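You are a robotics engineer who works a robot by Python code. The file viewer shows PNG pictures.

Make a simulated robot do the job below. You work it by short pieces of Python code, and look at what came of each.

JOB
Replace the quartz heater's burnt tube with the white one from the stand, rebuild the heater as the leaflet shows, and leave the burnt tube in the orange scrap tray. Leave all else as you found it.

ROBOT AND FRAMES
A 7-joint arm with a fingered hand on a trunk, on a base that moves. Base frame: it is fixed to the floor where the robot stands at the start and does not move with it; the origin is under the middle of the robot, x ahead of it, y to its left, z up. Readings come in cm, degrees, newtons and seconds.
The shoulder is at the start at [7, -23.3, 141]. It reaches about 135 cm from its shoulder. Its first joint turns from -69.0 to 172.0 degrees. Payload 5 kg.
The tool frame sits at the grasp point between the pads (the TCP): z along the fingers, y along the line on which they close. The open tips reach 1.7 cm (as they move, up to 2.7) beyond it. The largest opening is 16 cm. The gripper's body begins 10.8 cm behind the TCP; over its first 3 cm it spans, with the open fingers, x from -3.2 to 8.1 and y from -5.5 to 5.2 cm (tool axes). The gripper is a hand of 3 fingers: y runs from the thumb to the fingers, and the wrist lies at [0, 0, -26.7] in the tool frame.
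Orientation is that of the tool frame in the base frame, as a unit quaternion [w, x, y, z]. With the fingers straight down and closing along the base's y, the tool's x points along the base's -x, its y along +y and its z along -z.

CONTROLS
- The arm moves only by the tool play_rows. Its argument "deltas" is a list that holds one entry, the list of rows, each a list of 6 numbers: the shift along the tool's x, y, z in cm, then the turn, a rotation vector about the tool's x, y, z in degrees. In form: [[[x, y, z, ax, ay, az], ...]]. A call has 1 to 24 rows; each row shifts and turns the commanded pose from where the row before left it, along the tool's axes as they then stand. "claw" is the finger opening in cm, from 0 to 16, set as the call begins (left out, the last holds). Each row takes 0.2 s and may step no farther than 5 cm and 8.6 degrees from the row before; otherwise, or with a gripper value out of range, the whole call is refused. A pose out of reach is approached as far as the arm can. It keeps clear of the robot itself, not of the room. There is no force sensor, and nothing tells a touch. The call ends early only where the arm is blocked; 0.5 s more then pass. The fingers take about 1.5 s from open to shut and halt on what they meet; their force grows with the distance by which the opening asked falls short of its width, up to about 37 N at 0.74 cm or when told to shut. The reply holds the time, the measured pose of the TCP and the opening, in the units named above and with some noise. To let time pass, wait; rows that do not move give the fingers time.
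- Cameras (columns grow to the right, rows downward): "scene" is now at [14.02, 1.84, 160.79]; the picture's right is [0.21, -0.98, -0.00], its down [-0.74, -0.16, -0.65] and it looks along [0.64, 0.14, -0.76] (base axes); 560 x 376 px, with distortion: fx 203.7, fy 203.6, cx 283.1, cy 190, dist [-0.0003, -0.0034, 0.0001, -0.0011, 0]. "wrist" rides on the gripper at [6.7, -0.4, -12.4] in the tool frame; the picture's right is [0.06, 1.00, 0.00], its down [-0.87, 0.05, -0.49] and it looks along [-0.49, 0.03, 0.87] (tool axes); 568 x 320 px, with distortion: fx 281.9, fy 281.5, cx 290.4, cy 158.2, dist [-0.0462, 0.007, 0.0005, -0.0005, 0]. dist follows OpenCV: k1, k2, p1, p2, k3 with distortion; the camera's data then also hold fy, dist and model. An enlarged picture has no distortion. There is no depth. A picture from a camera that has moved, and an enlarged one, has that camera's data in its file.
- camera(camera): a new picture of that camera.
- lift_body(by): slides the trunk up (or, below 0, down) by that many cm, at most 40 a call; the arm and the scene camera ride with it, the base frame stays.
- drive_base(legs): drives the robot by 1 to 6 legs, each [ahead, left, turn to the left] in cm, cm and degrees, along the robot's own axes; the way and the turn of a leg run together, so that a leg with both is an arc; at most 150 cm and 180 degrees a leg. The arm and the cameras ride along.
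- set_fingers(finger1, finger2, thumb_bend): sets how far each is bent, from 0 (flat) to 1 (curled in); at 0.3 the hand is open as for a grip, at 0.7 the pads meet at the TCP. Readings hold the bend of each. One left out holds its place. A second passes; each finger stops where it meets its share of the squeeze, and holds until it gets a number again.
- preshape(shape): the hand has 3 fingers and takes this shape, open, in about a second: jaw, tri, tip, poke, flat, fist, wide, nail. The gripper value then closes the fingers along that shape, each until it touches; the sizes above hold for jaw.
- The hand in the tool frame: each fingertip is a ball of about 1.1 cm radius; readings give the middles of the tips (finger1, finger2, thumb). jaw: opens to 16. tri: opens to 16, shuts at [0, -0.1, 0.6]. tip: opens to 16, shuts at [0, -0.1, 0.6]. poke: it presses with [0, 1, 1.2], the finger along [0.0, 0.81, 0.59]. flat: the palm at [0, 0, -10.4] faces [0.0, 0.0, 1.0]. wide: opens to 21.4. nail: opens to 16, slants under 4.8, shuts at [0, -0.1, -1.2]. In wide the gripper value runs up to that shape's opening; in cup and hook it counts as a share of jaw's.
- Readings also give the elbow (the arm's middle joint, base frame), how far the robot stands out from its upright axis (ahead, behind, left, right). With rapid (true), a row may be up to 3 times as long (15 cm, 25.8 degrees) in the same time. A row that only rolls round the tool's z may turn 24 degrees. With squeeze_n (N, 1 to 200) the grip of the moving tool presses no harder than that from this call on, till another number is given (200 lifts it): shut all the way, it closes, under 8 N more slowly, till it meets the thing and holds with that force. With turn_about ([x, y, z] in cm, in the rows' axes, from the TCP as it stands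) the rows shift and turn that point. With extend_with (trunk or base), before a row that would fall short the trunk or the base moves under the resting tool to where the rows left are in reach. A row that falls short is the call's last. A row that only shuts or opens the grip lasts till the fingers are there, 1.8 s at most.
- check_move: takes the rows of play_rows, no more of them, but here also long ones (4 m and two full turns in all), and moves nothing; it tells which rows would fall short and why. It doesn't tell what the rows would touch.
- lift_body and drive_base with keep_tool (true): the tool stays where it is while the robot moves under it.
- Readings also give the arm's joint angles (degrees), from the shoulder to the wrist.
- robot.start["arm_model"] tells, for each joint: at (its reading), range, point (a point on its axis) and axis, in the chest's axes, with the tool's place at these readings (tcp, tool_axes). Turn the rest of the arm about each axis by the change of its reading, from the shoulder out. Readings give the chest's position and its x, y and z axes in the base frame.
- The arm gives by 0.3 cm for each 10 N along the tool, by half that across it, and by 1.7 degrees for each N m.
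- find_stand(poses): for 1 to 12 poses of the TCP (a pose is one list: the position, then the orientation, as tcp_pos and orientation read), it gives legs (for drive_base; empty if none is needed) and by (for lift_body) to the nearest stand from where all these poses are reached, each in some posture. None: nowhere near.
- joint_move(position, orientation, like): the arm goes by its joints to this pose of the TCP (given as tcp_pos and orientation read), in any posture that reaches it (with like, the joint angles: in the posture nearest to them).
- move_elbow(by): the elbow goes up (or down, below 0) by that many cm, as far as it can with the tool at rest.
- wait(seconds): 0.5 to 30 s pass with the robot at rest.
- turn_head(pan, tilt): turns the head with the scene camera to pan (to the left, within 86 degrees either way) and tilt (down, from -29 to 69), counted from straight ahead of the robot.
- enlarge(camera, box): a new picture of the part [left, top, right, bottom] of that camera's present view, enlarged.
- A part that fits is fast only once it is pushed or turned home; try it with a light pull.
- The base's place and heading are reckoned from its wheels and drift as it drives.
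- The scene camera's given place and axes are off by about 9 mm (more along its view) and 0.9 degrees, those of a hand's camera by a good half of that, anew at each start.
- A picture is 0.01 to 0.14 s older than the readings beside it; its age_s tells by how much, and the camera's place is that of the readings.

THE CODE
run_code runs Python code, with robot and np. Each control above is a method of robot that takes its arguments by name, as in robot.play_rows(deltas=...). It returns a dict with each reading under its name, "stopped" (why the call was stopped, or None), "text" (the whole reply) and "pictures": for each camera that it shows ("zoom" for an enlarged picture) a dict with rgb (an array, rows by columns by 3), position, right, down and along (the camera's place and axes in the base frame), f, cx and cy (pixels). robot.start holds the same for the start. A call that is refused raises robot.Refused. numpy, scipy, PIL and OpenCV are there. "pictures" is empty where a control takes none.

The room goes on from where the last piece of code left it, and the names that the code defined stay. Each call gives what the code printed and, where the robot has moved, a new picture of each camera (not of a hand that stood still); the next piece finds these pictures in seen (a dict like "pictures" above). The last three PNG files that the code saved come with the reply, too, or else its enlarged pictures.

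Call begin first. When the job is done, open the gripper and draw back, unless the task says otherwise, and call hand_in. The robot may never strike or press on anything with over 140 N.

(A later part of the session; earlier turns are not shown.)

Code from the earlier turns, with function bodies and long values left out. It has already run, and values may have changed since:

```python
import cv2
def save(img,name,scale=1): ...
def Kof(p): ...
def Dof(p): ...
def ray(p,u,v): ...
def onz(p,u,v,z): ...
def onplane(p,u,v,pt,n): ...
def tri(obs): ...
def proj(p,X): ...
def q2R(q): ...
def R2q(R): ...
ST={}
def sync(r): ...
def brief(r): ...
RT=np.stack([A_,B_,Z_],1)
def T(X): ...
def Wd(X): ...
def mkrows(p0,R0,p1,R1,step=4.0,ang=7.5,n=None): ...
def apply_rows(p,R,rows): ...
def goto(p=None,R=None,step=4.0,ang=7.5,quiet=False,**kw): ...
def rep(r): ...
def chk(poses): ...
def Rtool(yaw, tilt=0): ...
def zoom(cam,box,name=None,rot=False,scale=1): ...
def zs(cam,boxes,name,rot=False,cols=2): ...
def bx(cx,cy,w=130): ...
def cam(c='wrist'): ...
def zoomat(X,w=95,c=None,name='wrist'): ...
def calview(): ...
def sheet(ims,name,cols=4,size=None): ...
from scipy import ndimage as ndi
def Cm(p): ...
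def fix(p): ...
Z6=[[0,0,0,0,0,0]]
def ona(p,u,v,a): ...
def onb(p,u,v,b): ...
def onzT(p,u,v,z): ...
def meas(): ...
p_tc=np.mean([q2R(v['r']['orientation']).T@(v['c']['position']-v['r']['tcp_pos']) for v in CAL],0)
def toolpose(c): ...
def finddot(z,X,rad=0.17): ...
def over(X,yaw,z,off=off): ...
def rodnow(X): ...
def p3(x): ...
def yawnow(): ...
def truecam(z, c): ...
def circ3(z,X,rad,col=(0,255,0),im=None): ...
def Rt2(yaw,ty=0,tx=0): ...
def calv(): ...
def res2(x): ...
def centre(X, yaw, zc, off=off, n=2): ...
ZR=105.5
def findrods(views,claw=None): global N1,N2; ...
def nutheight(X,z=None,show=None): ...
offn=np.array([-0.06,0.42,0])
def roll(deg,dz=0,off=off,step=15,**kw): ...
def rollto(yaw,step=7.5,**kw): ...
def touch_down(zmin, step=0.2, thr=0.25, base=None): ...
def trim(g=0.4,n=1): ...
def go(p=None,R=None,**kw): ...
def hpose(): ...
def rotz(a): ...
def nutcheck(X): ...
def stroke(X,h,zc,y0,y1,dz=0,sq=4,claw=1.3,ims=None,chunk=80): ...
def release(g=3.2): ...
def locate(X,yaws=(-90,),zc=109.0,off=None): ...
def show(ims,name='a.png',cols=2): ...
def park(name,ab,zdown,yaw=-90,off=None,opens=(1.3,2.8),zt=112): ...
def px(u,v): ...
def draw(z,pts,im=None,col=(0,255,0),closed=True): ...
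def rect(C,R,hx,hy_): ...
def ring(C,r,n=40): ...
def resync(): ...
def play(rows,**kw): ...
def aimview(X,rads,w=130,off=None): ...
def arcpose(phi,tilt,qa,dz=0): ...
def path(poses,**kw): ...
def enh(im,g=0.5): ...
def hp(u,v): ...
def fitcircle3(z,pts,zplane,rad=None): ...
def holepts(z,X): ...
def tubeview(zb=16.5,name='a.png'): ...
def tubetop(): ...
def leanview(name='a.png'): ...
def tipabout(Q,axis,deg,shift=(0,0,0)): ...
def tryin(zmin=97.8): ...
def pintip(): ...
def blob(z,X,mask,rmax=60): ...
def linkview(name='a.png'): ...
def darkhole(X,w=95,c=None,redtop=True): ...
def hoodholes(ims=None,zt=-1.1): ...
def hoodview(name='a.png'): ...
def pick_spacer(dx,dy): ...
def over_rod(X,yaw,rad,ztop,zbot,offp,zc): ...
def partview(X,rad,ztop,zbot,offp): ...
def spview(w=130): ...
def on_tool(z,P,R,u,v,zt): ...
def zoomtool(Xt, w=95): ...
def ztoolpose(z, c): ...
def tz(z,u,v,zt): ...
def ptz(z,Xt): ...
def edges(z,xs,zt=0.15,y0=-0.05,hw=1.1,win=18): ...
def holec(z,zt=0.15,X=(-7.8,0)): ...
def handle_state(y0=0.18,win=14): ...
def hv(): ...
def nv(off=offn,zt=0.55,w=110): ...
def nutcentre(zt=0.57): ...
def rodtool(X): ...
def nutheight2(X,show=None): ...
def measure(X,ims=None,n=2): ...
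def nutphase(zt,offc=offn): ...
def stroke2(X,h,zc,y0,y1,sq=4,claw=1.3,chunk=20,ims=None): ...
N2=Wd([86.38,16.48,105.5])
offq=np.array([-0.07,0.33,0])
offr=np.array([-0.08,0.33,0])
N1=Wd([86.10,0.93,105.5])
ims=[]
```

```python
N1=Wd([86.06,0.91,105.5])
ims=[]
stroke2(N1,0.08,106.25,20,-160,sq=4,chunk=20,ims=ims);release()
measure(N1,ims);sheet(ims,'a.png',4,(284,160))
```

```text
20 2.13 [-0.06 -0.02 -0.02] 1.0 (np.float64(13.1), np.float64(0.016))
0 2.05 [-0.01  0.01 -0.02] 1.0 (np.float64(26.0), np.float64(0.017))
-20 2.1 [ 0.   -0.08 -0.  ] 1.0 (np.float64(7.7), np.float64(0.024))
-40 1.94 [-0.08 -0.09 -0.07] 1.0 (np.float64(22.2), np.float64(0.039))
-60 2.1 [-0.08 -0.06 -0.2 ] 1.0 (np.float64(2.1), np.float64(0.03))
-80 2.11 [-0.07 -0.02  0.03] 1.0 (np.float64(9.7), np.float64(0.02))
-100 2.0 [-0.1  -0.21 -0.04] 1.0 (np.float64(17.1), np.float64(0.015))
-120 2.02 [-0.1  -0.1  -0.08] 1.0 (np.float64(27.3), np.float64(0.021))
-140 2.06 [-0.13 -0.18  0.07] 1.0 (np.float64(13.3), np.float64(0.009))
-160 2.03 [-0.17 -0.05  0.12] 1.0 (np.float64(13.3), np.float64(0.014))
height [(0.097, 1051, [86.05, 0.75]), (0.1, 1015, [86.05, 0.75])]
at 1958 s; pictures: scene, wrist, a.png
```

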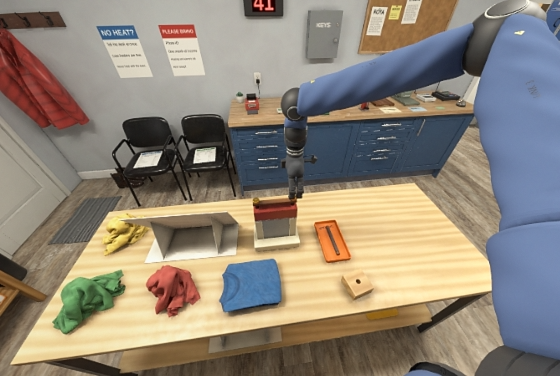

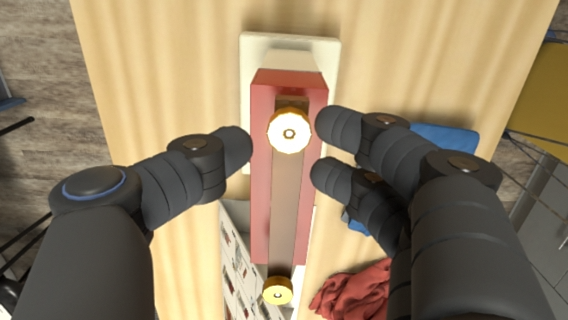

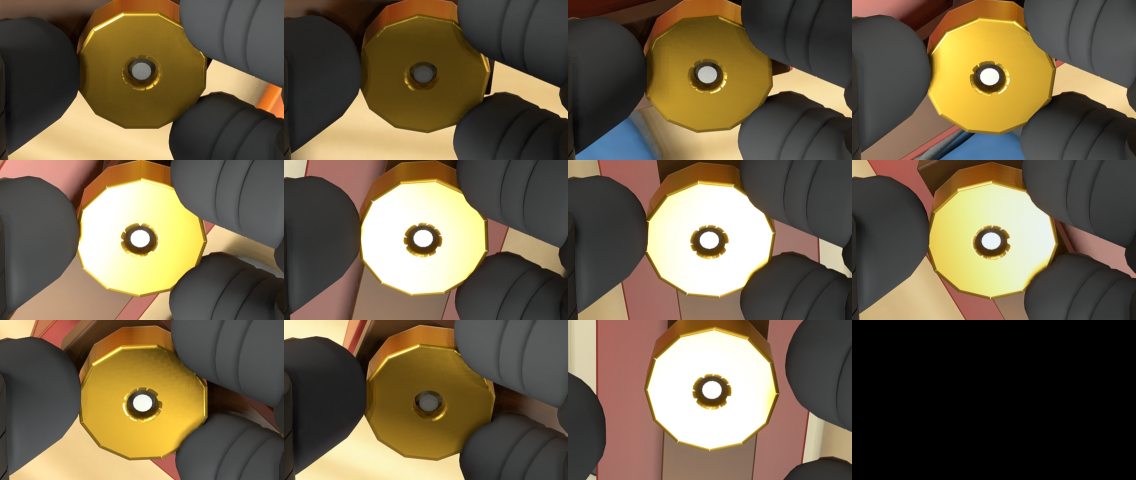

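```python
def nutangle(X,h=0.08):
    z=fix(zoomat(X+[0,0,0.2],95,fix(cam())));g=z['rgb'].astype(int)
    m=((g[...,1]>205)&(g[...,0]>225)).astype(np.uint8);m=cv2.morphologyEx(m,cv2.MORPH_OPEN,np.ones((5,5),np.uint8))
    u,v=proj(z,X)[0];best=None
    for cn in cv2.findContours(m,cv2.RETR_EXTERNAL,cv2.CHAIN_APPROX_NONE)[0]:
        if cv2.pointPolygonTest(cn,(float(u),float(v)),False)>0: best=cn[:,0]
    pts=np.array([T(onz(z,a,b,ZR+h))[:2] for a,b in best]);cen=pts.mean(0);d=pts-cen;r=np.hypot(*d.T);t=np.arctan2(d[:,1],d[:,0])
    A=np.c_[np.ones_like(t),np.cos(t),np.sin(t),np.cos(2*t),np.sin(2*t),np.cos(12*t),np.sin(12*t)];s=np.linalg.lstsq(A,r,rcond=None)[0]
    return round(float(np.degrees(np.arctan2(s[6],s[5]))/12%30),1),round(float(np.hypot(s[5],s[6])),3)
def snug(X,y0,y1,sq=7,claw=1.3,zc=105.65,ims=None):
    Xn=X+[0,0,0.08]
    goto(*over(X,y0,108.3,offn),step=1,ang=7,quiet=True);trim(0.35)
    goto(*over(X,y0,106.6,offn),step=0.6,quiet=True);r=goto(*over(X,y0,zc,offn),step=0.25,quiet=True)
    e=T(np.array(r['tcp_pos'])-ST['p'])
    if e[2]>0.3 or nutcheck(Xn)<0.7: raise RuntimeError('not down %s'%e)
    r=play(Z6*6,claw=claw,squeeze_n=sq);t=np.array(r['fingertips']);print('grip',r['finger_gap'],t.tolist(),np.round(e,2))
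    if min(t[0,1],t[1,1])<1.2 or t[2,1]>-1.5: release();raise RuntimeError('odd grip')
    if ims is not None: ims.append(zoomat(Xn,110)['rgb'])
    r=roll(y1-y0,off=offn,step=3);print('end',r['finger_gap'],r['fingertips'],np.round(T(np.array(r['tcp_pos'])-ST['p']),2))
    if ims is not None: ims.append(zoomat(Xn,110)['rgb'])
    release(3.3);goto(ST['p']+[0,0,2.9],step=0.6,quiet=True)
ims=[]
print(nutangle(N1),nutangle(N1))
N1=Wd([86.06,0.86,105.5])
snug(N1,-76,-98,sq=7,ims=ims)
measure(N1,ims);print(nutangle(N1),nutangle(N1));show(ims)
```

```text
(0.8, 0.018) (0.8, 0.018)
grip 1.73 [[1.51, 1.99, 0.46], [-1.46, 1.51, 0.54], [0.0, -1.79, 0.36]] [-0.02  0.17  0.09]
end 1.69 [[1.51, 1.99, 0.46], [-1.44, 1.64, 0.56], [0.0, -1.79, 0.36]] [-0.02  0.2   0.33]
height [(0.093, 1027, [86.08, 1.01]), (0.093, 1029, [86.08, 1.01])]
(21.7, 0.018) (21.7, 0.018)
at 1971 s; pictures: scene, wrist, a.png
```

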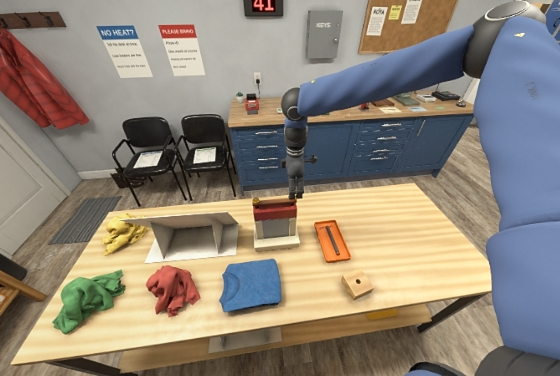

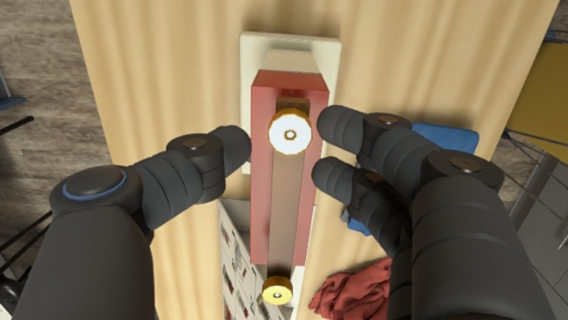

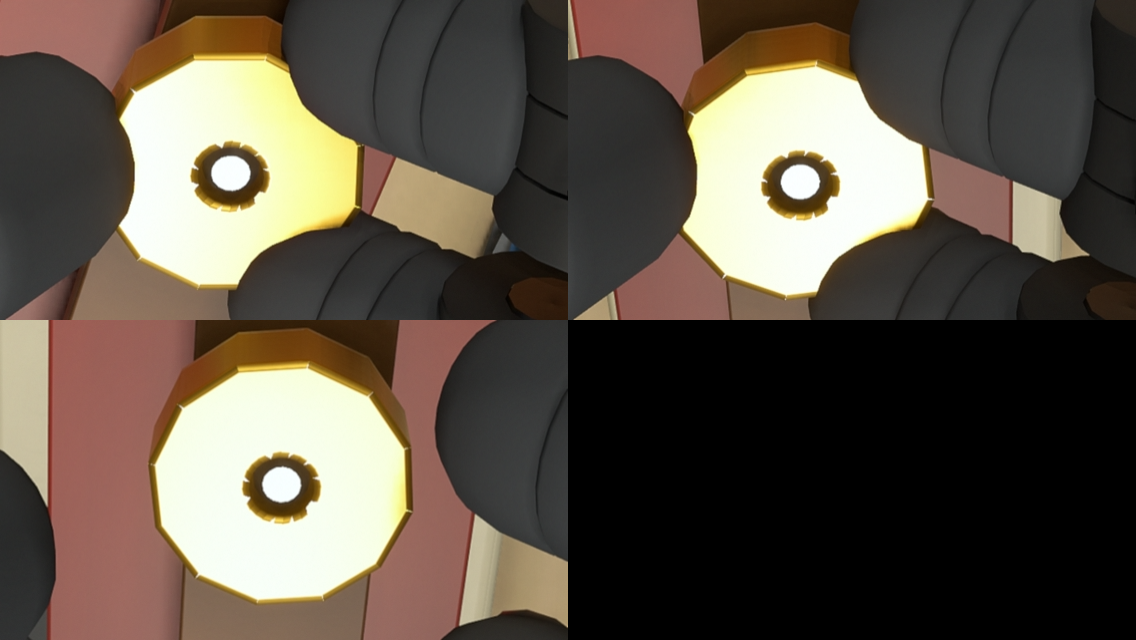

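```python
ims=[]
N1=Wd([86.07,0.93,105.5])
for k in range(2):
    snug(N1,-74,-98,sq=7,ims=ims)
    measure(N1,None,n=1);print(nutangle(N1))
show(ims)
```

```text
grip 1.71 [[1.5, 1.51, 0.53], [-1.51, 2.02, 0.58], [-0.01, -1.77, 0.39]] [0.03 0.02 0.04]
end 1.66 [[1.54, 1.41, 0.5], [-1.51, 2.02, 0.58], [-0.05, -1.7, 0.26]] [-0.08 -0.14  0.23]
height [(0.102, 1044, [86.09, 0.8])]
(24.3, 0.017)
grip 1.62 [[1.48, 2.09, 0.67], [-1.47, 1.47, 0.54], [0.02, -1.79, 0.45]] [-0.14  0.08 -0.04]
end 1.67 [[1.52, 1.97, 0.58], [-1.54, 1.52, 0.63], [0.05, -1.82, 0.27]] [0.01 0.21 0.28]
height [(0.086, 1015, [86.13, 0.96])]
(22.0, 0.018)
at 1997 s; pictures: scene, wrist, a.png
```

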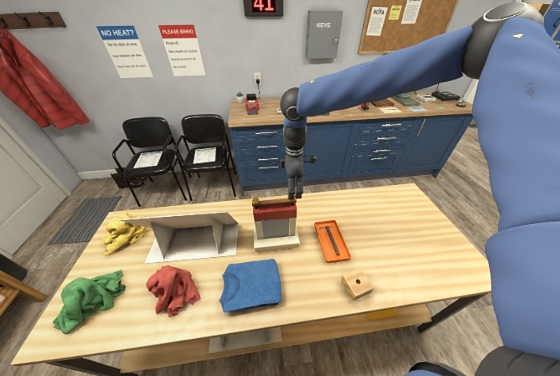

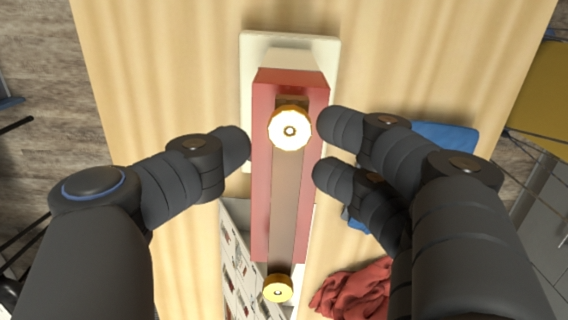

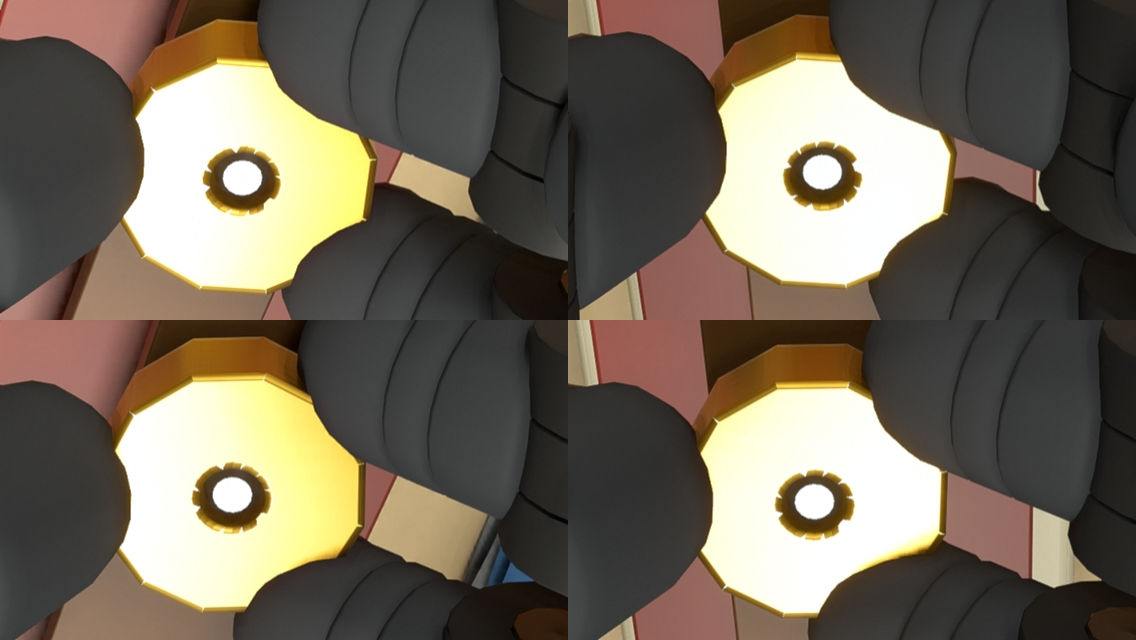

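```python
ims=[]
goto(ST['p']+[0,0,0.8],quiet=True)
go(*over(N2,-90,109.4,offn),step=2.5)
o=measure(N2,None,n=2);print(nutangle(N2))
N2=Wd([(86.40+o[0][2][0])/2,(16.48+o[0][2][1])/2,105.5]);print(T(N2))
for k in range(2):
    snug(N2,-84,-104,sq=7,ims=ims)
    measure(N2,None,n=1);print(nutangle(N2))
show(ims)
```

```text
height [(0.072, 1016, [86.31, 16.68]), (0.079, 1020, [86.32, 16.66])]
(1.4, 0.018)
[ 86.355  16.58  105.5  ]
grip 1.67 [[1.52, 1.71, 0.42], [-1.5, 1.71, 0.52], [0.0, -1.68, 0.4]] [-0.18  0.07  0.01]
end 1.62 [[1.49, 1.51, 0.53], [-1.61, 1.97, 0.6], [0.0, -1.68, 0.4]] [-0.02 -0.13  0.34]
height [(0.078, 1045, [86.28, 16.65])]
(22.3, 0.017)
grip 1.81 [[1.46, 1.96, 0.6], [-1.49, 1.43, 0.47], [0.02, -1.87, 0.44]] [-0.12 -0.   -0.02]
end 1.7 [[1.46, 1.96, 0.6], [-1.49, 1.43, 0.47], [-0.05, -1.75, 0.36]] [0.03 0.08 0.24]
height [(0.082, 1034, [86.21, 16.56])]
(13.6, 0.019)
at 2027 s; pictures: scene, wrist, a.png
```

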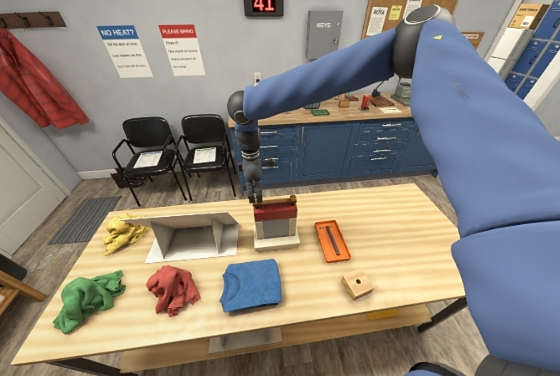

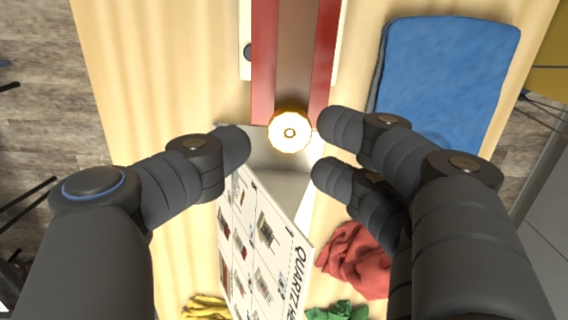

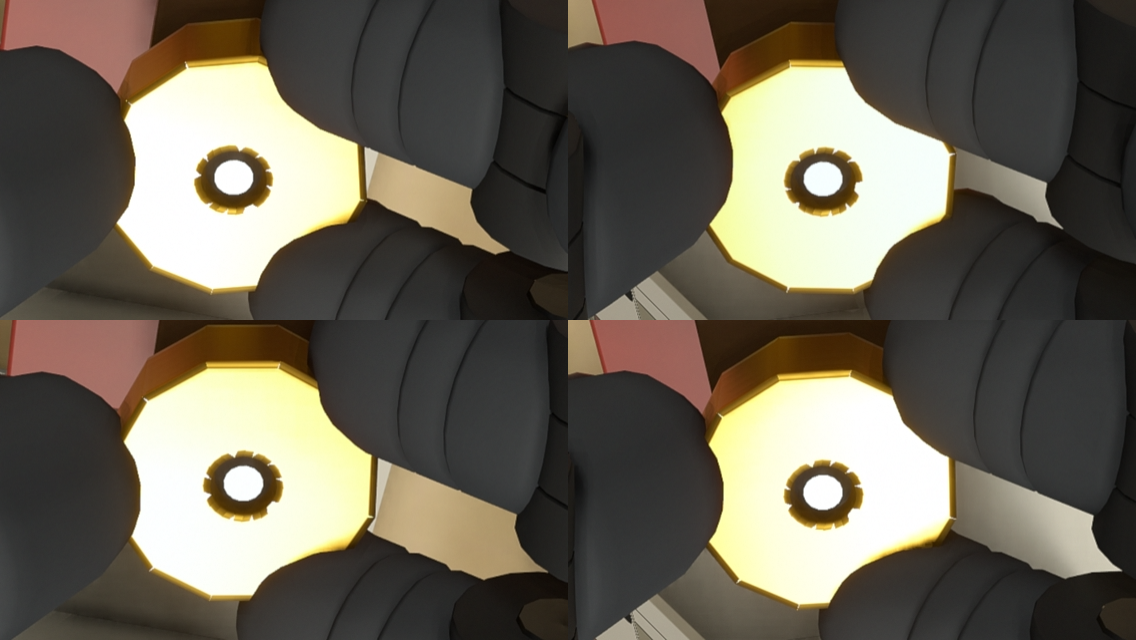

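```python
ims=[];prev=13.6
N2=Wd([86.30,16.57,105.5])
for k in range(4):
    snug(N2,-83,-105,sq=7,ims=ims)
    measure(N2,None,n=1);a=nutangle(N2)[0];d=(a-prev+8)%30-8;d=d-30 if d>6 else d;print('angle',a,'change',round(d,1));prev=a
    if abs(d)<3: break
sheet([cv2.resize(i,(379,213)) for i in ims],'a.png',2)
```

```text
grip 1.48 [[1.5, 1.69, 0.58], [-1.53, 1.7, 0.57], [0.08, -1.65, 0.36]] [-0.06 -0.03  0.01]
end 1.48 [[1.5, 1.69, 0.58], [-1.53, 1.7, 0.57], [0.08, -1.65, 0.36]] [ 0.04 -0.02  0.24]
height [(0.074, 1048, [86.35, 16.49])]
angle 10.3 change -3.3
Traceback (most recent call last):
  File "code163", line 4, in <module>
    snug(N2,-83,-105,sq=7,ims=ims)
    ~~~~^^^^^^^^^^^^^^^^^^^^^^^^^^
  File "code160", line 15, in snug
    if e[2]>0.3 or nutcheck(Xn)<0.7: raise RuntimeError('not down %s'%e)
                                     ^^^^^^^^^^^^^^^^^^^^^^^^^^^^^^^^^^^
RuntimeError: not down [-0.038  0.016  0.05 ]
at 2044 s; pictures: scene, wrist, 3583_zoom.png, 3592_zoom.png, 3594_zoom.png
```

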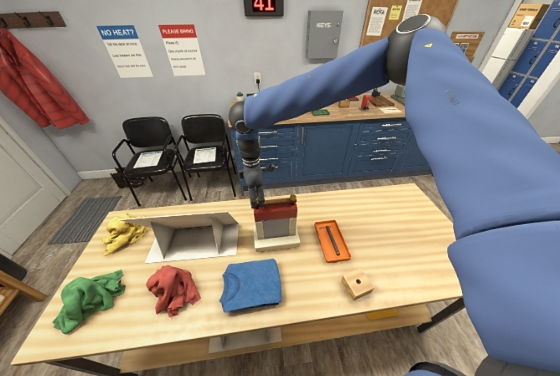

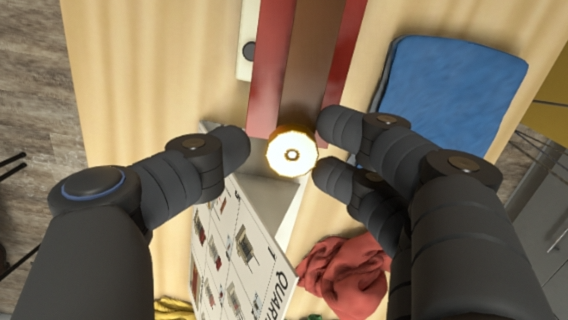

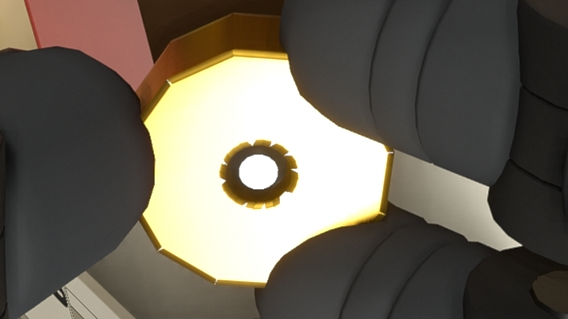

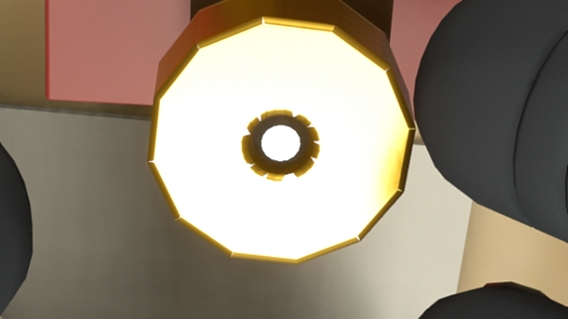

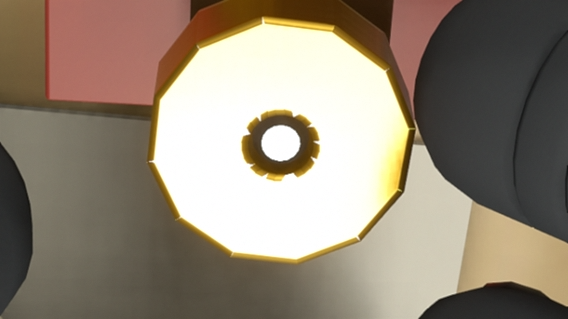

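```python
r=play(Z6*6,claw=1.3,squeeze_n=7);print(r['finger_gap'],r['fingertips'])
r=roll(-21,off=offn,step=3);print(r['finger_gap'],r['fingertips'])
release(3.3);goto(ST['p']+[0,0,2.9],step=0.6,quiet=True)
ims=[]
measure(N2,ims,n=2);print(nutangle(N2))
goto(ST['p']+[0,0,0.8],quiet=True);go(*over(N1,-90,109.4,offn),step=2.5)
measure(N1,ims,n=2);print(nutangle(N1))
goto(ST['p']+[0,0,6],quiet=True)
M=(N1+N2)/2
s=cam('scene');z=zoomat(M-[0,0,12],70,s,'scene')
ims+=[cam()['rgb']]
show(ims);save(z['rgb'],'b.png',1.6)
```

```text
1.58 [[1.5, 1.65, 0.64], [-1.48, 1.67, 0.48], [-0.01, -1.76, 0.48]]
1.58 [[1.51, 1.61, 0.56], [-1.56, 1.77, 0.63], [-0.01, -1.76, 0.48]]
height [(0.059, 1072, [86.29, 16.52]), (0.059, 1063, [86.29, 16.51])]
(17.2, 0.016)
height [(0.088, 1048, [86.18, 0.93]), (0.089, 1045, [86.17, 0.93])]
(23.5, 0.018)
at 2060 s; pictures: scene, wrist, a.png, b.png
```

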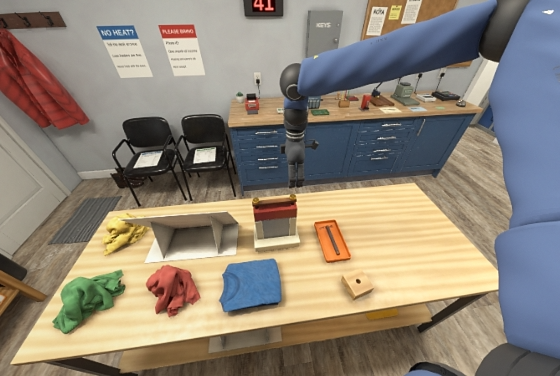

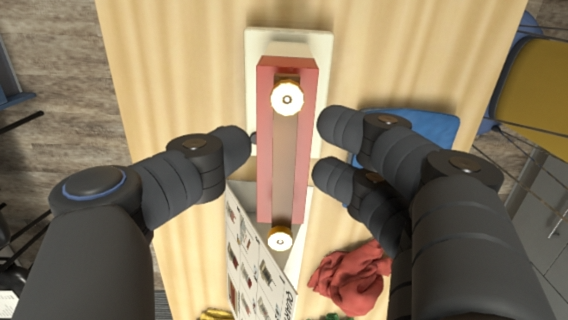

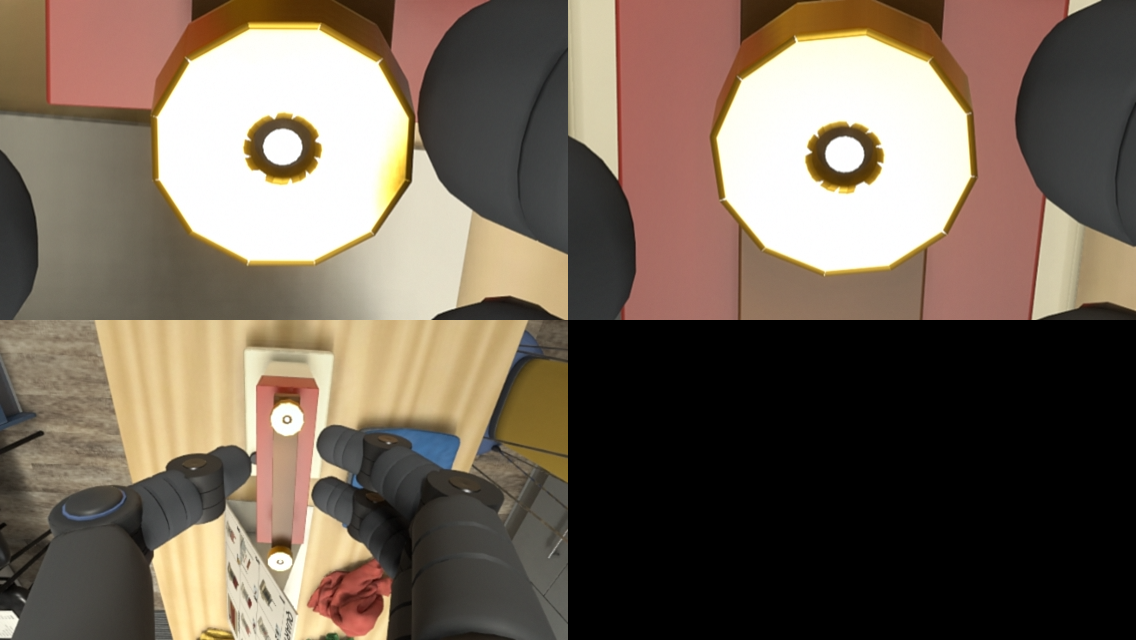

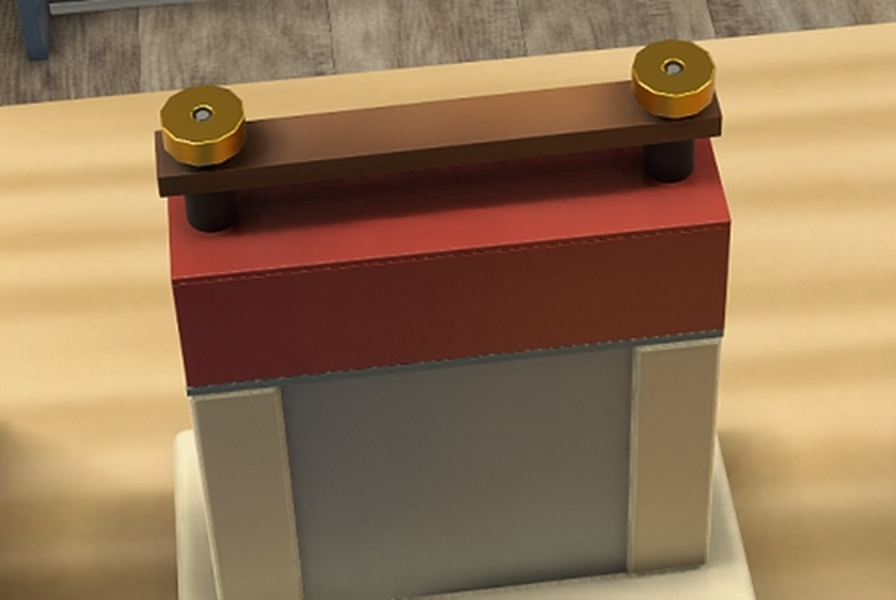

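```python
def nutcheck(X):
    c=fix(cam());t=np.linspace(0,2*np.pi,16,endpoint=False)
    uv=proj(c,X+np.c_[0.65*np.cos(t),0.65*np.sin(t),0*t]);px=np.array([c['rgb'][int(round(v)),int(round(u))] for u,v in uv],float)
    gold=((px[:,0]>1.7*px[:,2])&(px[:,1]>0.62*px[:,0])&(px[:,1]>1.35*px[:,2]))|((px[:,0]>215)&(px[:,1]>205))
    return gold.mean()
ims=[];prev=23.5
N1=Wd([86.13,0.93,105.5])
go(*over(N1,-90,109.4,offn),step=1.5)
for k in range(3):
    snug(N1,-76,-96,sq=11,claw=1.2,ims=ims)
    measure(N1,None,n=1);a=nutangle(N1)[0];d=(a-prev)%30;d=d-30 if d>5 else d;print('angle',a,'change',round(d,1));prev=a
sheet([cv2.resize(i,(426,240)) for i in ims],'a.png',2)
```

```text
grip 1.51 [[1.44, 0.95, 0.49], [-1.51, 1.89, 0.61], [-0.02, -1.61, 0.32]] [-0.06  0.07 -0.01]
Traceback (most recent call last):
  File "code165", line 10, in <module>
    snug(N1,-76,-96,sq=11,claw=1.2,ims=ims)
    ~~~~^^^^^^^^^^^^^^^^^^^^^^^^^^^^^^^^^^^
  File "code160", line 17, in snug
    if min(t[0,1],t[1,1])<1.2 or t[2,1]>-1.5: release();raise RuntimeError('odd grip')
                                                        ^^^^^^^^^^^^^^^^^^^^^^^^^^^^^^
RuntimeError: odd grip
at 2069 s; pictures: scene, wrist
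```

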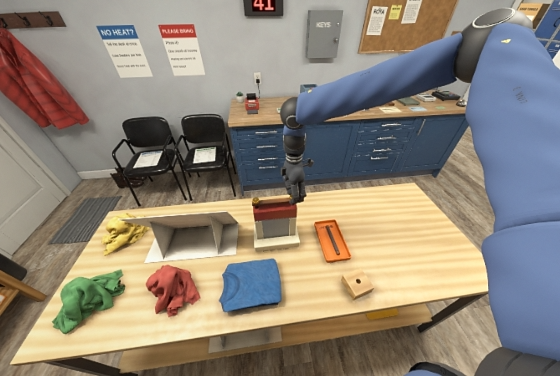

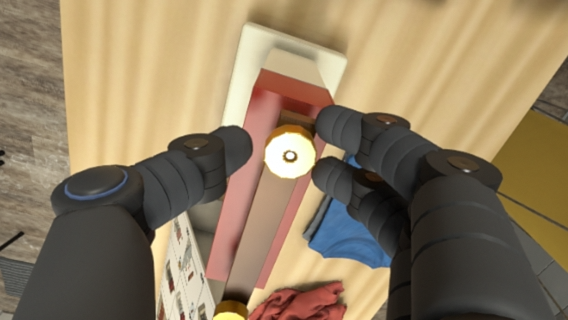

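```python
goto(ST['p']+[0,0,2.9],step=0.6,quiet=True)
ims=[];measure(N1,ims,n=1);print(nutangle(N1))
def nutpolar(X,h=0.08):
    c=fix(cam());z=fix(zoomat(X+[0,0,h],95,c));g=z['rgb'].astype(int)
    m=((g[...,1]>205)&(g[...,0]>225)).astype(np.uint8);m=cv2.morphologyEx(m,cv2.MORPH_OPEN,np.ones((5,5),np.uint8))
    u,v=proj(z,X)[0];best=None
    for cn in cv2.findContours(m,cv2.RETR_EXTERNAL,cv2.CHAIN_APPROX_NONE)[0]:
        if cv2.pointPolygonTest(cn,(float(u),float(v)),False)>0: best=cn[:,0]
    pts=np.array([T(onz(z,a,b,ZR+h))[:2] for a,b in cv2.convexHull(best)[:,0]]);mo=cv2.moments((pts*100).astype(np.float32));cen=np.array([mo['m10'],mo['m01']])/mo['m00']/100
    t=np.radians(np.arange(0,360,1.0));rr=np.arange(0.25,0.55,0.01);out=[]
    for r_ in rr:
        Q=np.array([Wd([cen[0]+r_*np.cos(a),cen[1]+r_*np.sin(a),ZR+h]) for a in t]);uv=proj(z,Q)
        out.append(np.stack([ndi.map_coordinates(z['rgb'][...,k].astype(float),[uv[:,1],uv[:,0]],order=1) for k in range(3)],1))
    out=np.array(out);s=out[10:16,:,2].mean(0);F=np.fft.rfft(s-s.mean())
    return out,F
out,F=nutpolar(N1);print(np.round(np.abs(F[:26])/180,1))
save(np.clip(out,0,255),'b.png',3);show(ims)
```

```text
height [(0.129, 1048, [86.13, 0.95])]
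(26.5, 0.018)
[ 0.   8.4 27.5 20.   6.4 23.5 19.  16.8 23.2 22.5 17.3 14.5 41.   6.4 10.8  4.2  9.8  5.1  1.4  9.5 13.2 11.1  6.2  7.5 21.7  6.7]
at 2072 s; pictures: scene, wrist, b.png, a.png
```

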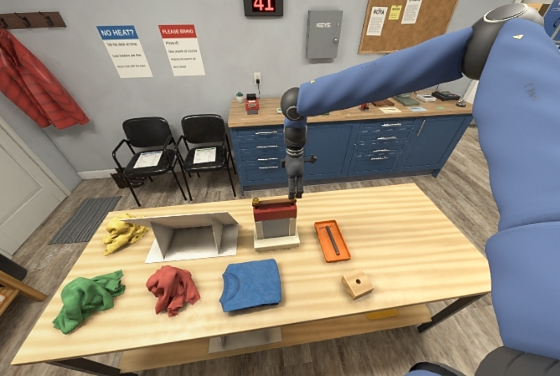

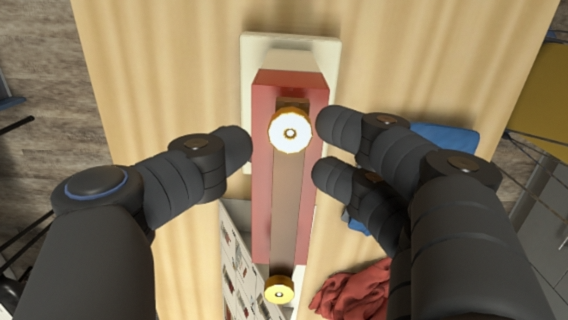

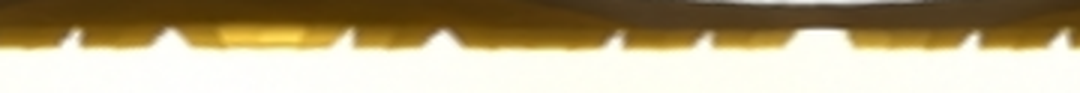

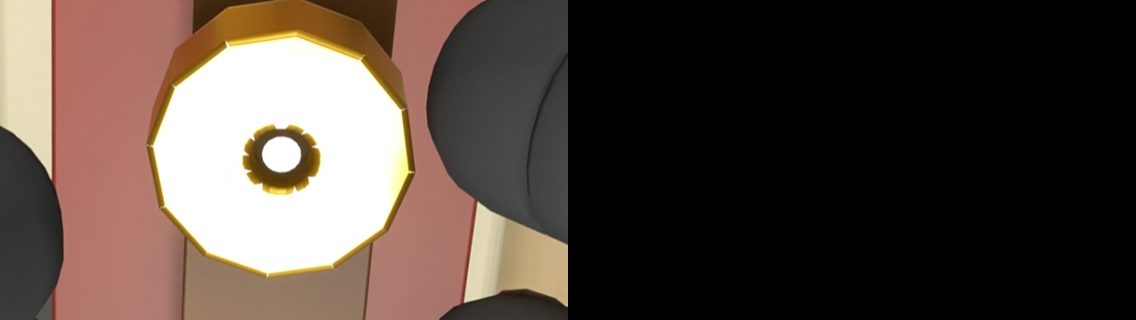

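```python
def twosided(X,ims=None):
    o=[]
    for yaw in (-90,-262):
        rollto(yaw,off=offn,step=20);go(*over(X,yaw,108.6,offn));robot.wait(seconds=0.5)
        v=[nutheight2(X,show=ims if k==0 else None) for k in range(2)];print(yaw,v);o+=[x[0] for x in v if x]
    rollto(-90,off=offn,step=20);go(*over(X,-90,108.6,offn));robot.wait(seconds=0.5)
    print('mean',np.mean(o));return np.mean(o)
SIG={}
ims=[]
twosided(N1,ims);SIG['N1']=nutpolar(N1)[0]
goto(ST['p']+[0,0,0.8],quiet=True);go(*over(N2,-90,109.4,offn),step=2.5)
twosided(N2,ims);SIG['N2']=nutpolar(N2)[0]
show(ims);save(np.clip(np.vstack([SIG['N1'],SIG['N2']]),0,255),'b.png',3)
```

```text
-90 [(0.127, 1056, [86.11, 0.97]), (0.127, 1056, [86.11, 0.97])]
-262 [(0.129, 1065, [86.09, 1.04]), (0.129, 1078, [86.09, 1.04])]
mean 0.128
-90 [(0.062, 1046, [86.34, 16.62]), (0.063, 1059, [86.34, 16.62])]
-262 [(0.022, 1064, [86.37, 16.77]), (0.023, 1062, [86.37, 16.77])]
mean 0.042499999999999996
at 2094 s; pictures: scene, wrist, a.png, b.png
```

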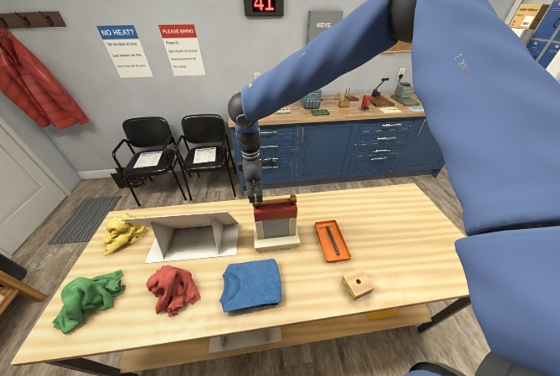

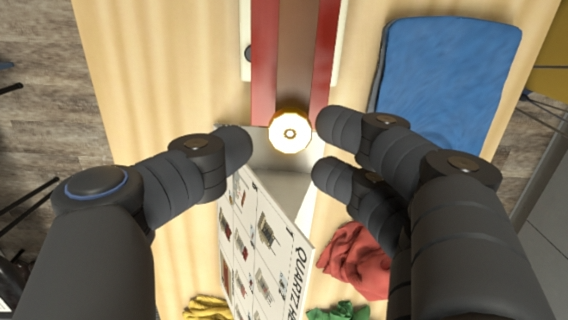

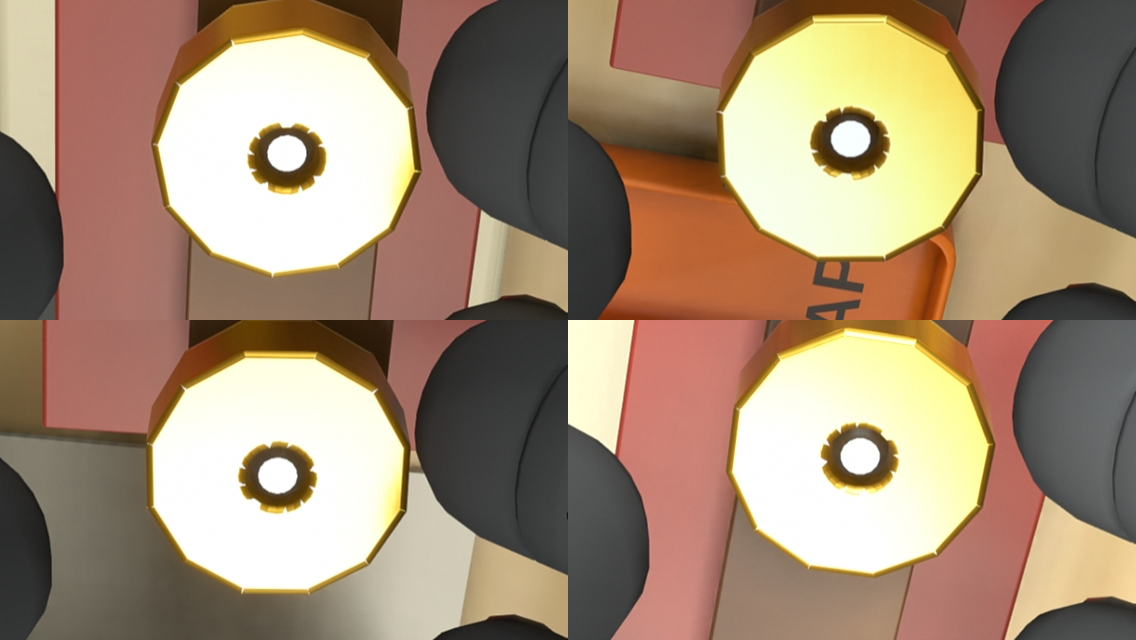

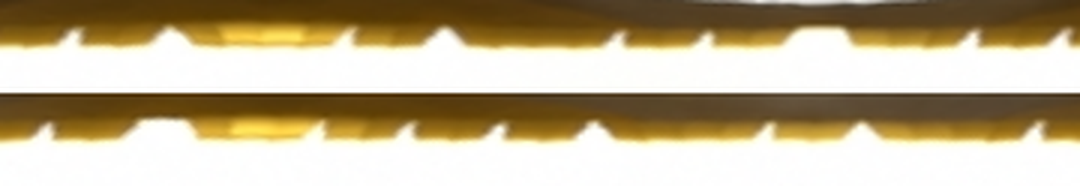

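```python
def sidepose(X,yaw,dist,zc,tilt=-48):
    R=Rtool(yaw,tilt);d=RT@np.array([np.cos(np.radians(yaw)),np.sin(np.radians(yaw)),0])
    C=np.array([X[0],X[1],zc])+d*dist;return C-R@p_tc,R
goto(ST['p']+[0,0,6],quiet=True)
for yaw in (-90,-130,-150,-180):
    p,R=sidepose(N1,yaw,22,104.1)
    print(yaw,T(p),T(p+R@[0,0,-26.7]),T(p+R@p_tc))
    chk([(p+[0,0,15],Rtool(yaw)),(p+[0,0,15],R),(p,R)])
```

```text
-90 [ 85.745  -7.449 100.751] [ 85.745 -27.291 118.616] [ 86.13 -21.07 104.1 ]
5 every row is in reach
fingertips at the last pose, as now bent (base frame): [[82.8, 10.5, 99.2], [82.3, 12.4, 101.4], [87.9, 12.6, 100.4]]
-130 [ 80.449  -5.241 100.751] [ 67.695 -20.441 118.616] [ 71.989 -15.923 104.1  ]
5 every row is in reach
fingertips at the last pose, as now bent (base frame): [[77.0, 13.3, 99.2], [77.8, 15.1, 101.4], [82.2, 11.6, 100.4]]
-150 [ 78.681  -2.926 100.751] [ 61.498 -12.847 118.616] [ 67.077 -10.07  104.1  ]
5 every row is in reach
fingertips at the last pose, as now bent (base frame): [[75.2, 16.0, 99.1], [76.6, 17.4, 101.4], [79.5, 12.6, 100.3]]
-180 [ 77.751   1.315 100.751] [ 57.909   1.315 118.616] [ 64.13   0.93 104.1 ]
6 every row is in reach
fingertips at the last pose, as now bent (base frame): [[74.4, 20.8, 99.1], [76.3, 21.3, 101.4], [76.5, 15.7, 100.3]]
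at 2095 s; pictures: scene, wrist
```

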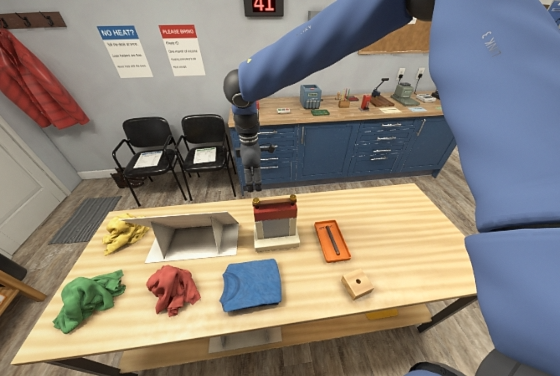

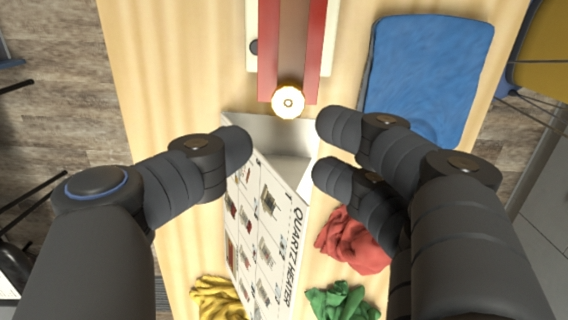

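```python
M=(N1+N2)/2
p,R=sidepose(M,-180,24,104.2)
goto(p+[0,0,17],Rtool(-180),step=3,ang=7,quiet=True,claw=15)
goto(p+[0,0,15],R,step=3,ang=6,quiet=True)
go(p,R,step=2);robot.wait(seconds=0.6)
def sideview():
    c=cam();cf=fix(c);print('cam',T(cf['position']))
    ims=[np.ascontiguousarray(fix(zoomat(X-[0,0,1.5],95,cf))['rgb'][::-1,::-1]) for X in (N2,N1)]
    return c,ims
c,ims=sideview();save(np.vstack(ims),'a.png',1.8)
```

```text
cam [ 61.696   9.284 103.945]
at 2105 s; pictures: scene, wrist, a.png
```

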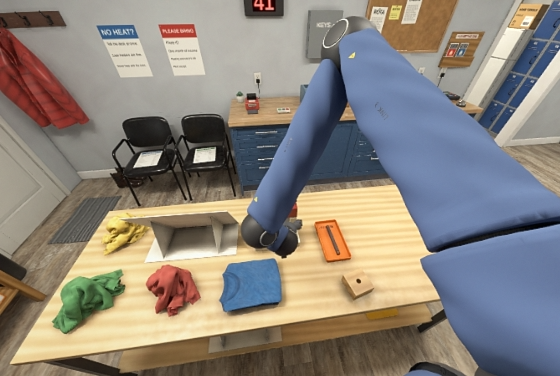

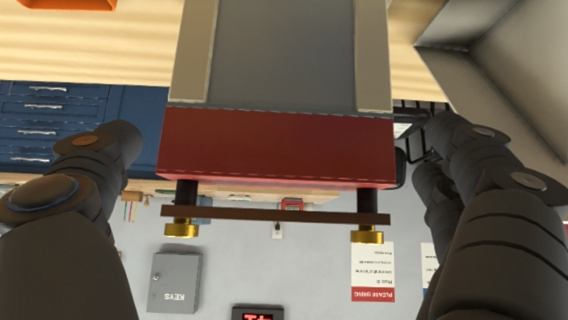

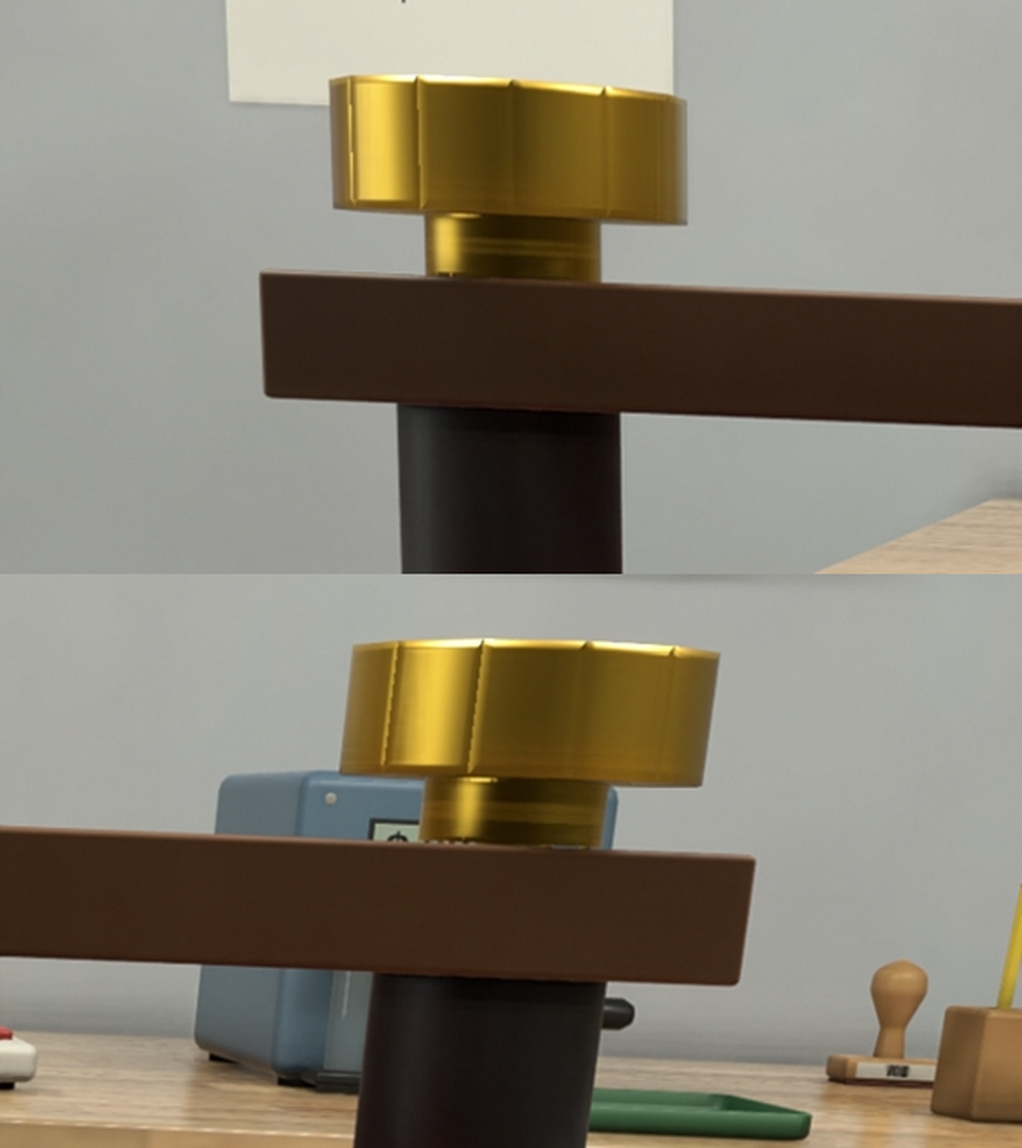

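```python
p,R=sidepose(M,-180,24,96.8)
go(p,R,step=2);robot.wait(seconds=0.6)
c=cam();cf=fix(c);print(T(cf['position']))
ims=[np.ascontiguousarray(fix(zoomat(Wd([83.5,b,96.2]),110,cf))['rgb'][::-1,::-1]) for b in (15.5,2.0)]
save(np.vstack(ims),'b.png',1.3)
goto(p+[0,0,22],R,step=3,quiet=True)
goto(p+[0,0,24],Rtool(-180),step=3,ang=6,quiet=True,claw=3.3)
go(*over(N1,-90,115,offn),step=3,ang=7);go(*over(N1,-90,109.3,offn),step=1.5)
ims=[]
o=measure(N1,ims);s0=nutpolar(N1)[0]
N1=Wd([86.11,0.95,105.5])
stroke(N1,0.11,106.25,50,-260,dz=0,sq=4,ims=ims);release()
measure(N1,ims);s1=nutpolar(N1)[0]
def rotdiff(a,b):
    f=lambda s:(s[10:16,:,2].mean(0)-s[10:16,:,2].mean())
    x,y=f(a),f(b);cc=np.real(np.fft.ifft(np.fft.fft(y)*np.conj(np.fft.fft(x))))/np.linalg.norm(x)/np.linalg.norm(y);k=np.argmax(cc)
    return int(k if k<10 else k-360),round(float(cc[k]),2)
print(rotdiff(SIG['N1'],s0),rotdiff(s0,s1));show(ims)
```

```text
[61.764  9.243 96.696]
height [(0.127, 1021, [86.18, 0.96]), (0.129, 1035, [86.18, 0.96])]
[(1.89, [-0.03, -0.13, -0.07], np.float64(1.0)), (1.97, [-0.06, 0.11, -0.03], np.float64(1.0)), (1.85, [-0.05, 0.14, -0.07], np.float64(1.0)), (1.86, [0.13, -0.13, 0.08], np.float64(1.0))]
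height [(0.08, 1039, [86.08, 1.03]), (0.079, 1041, [86.08, 1.02])]
(0, 1.0) (-185, 0.9)
at 2142 s; pictures: scene, wrist, b.png, a.png
```

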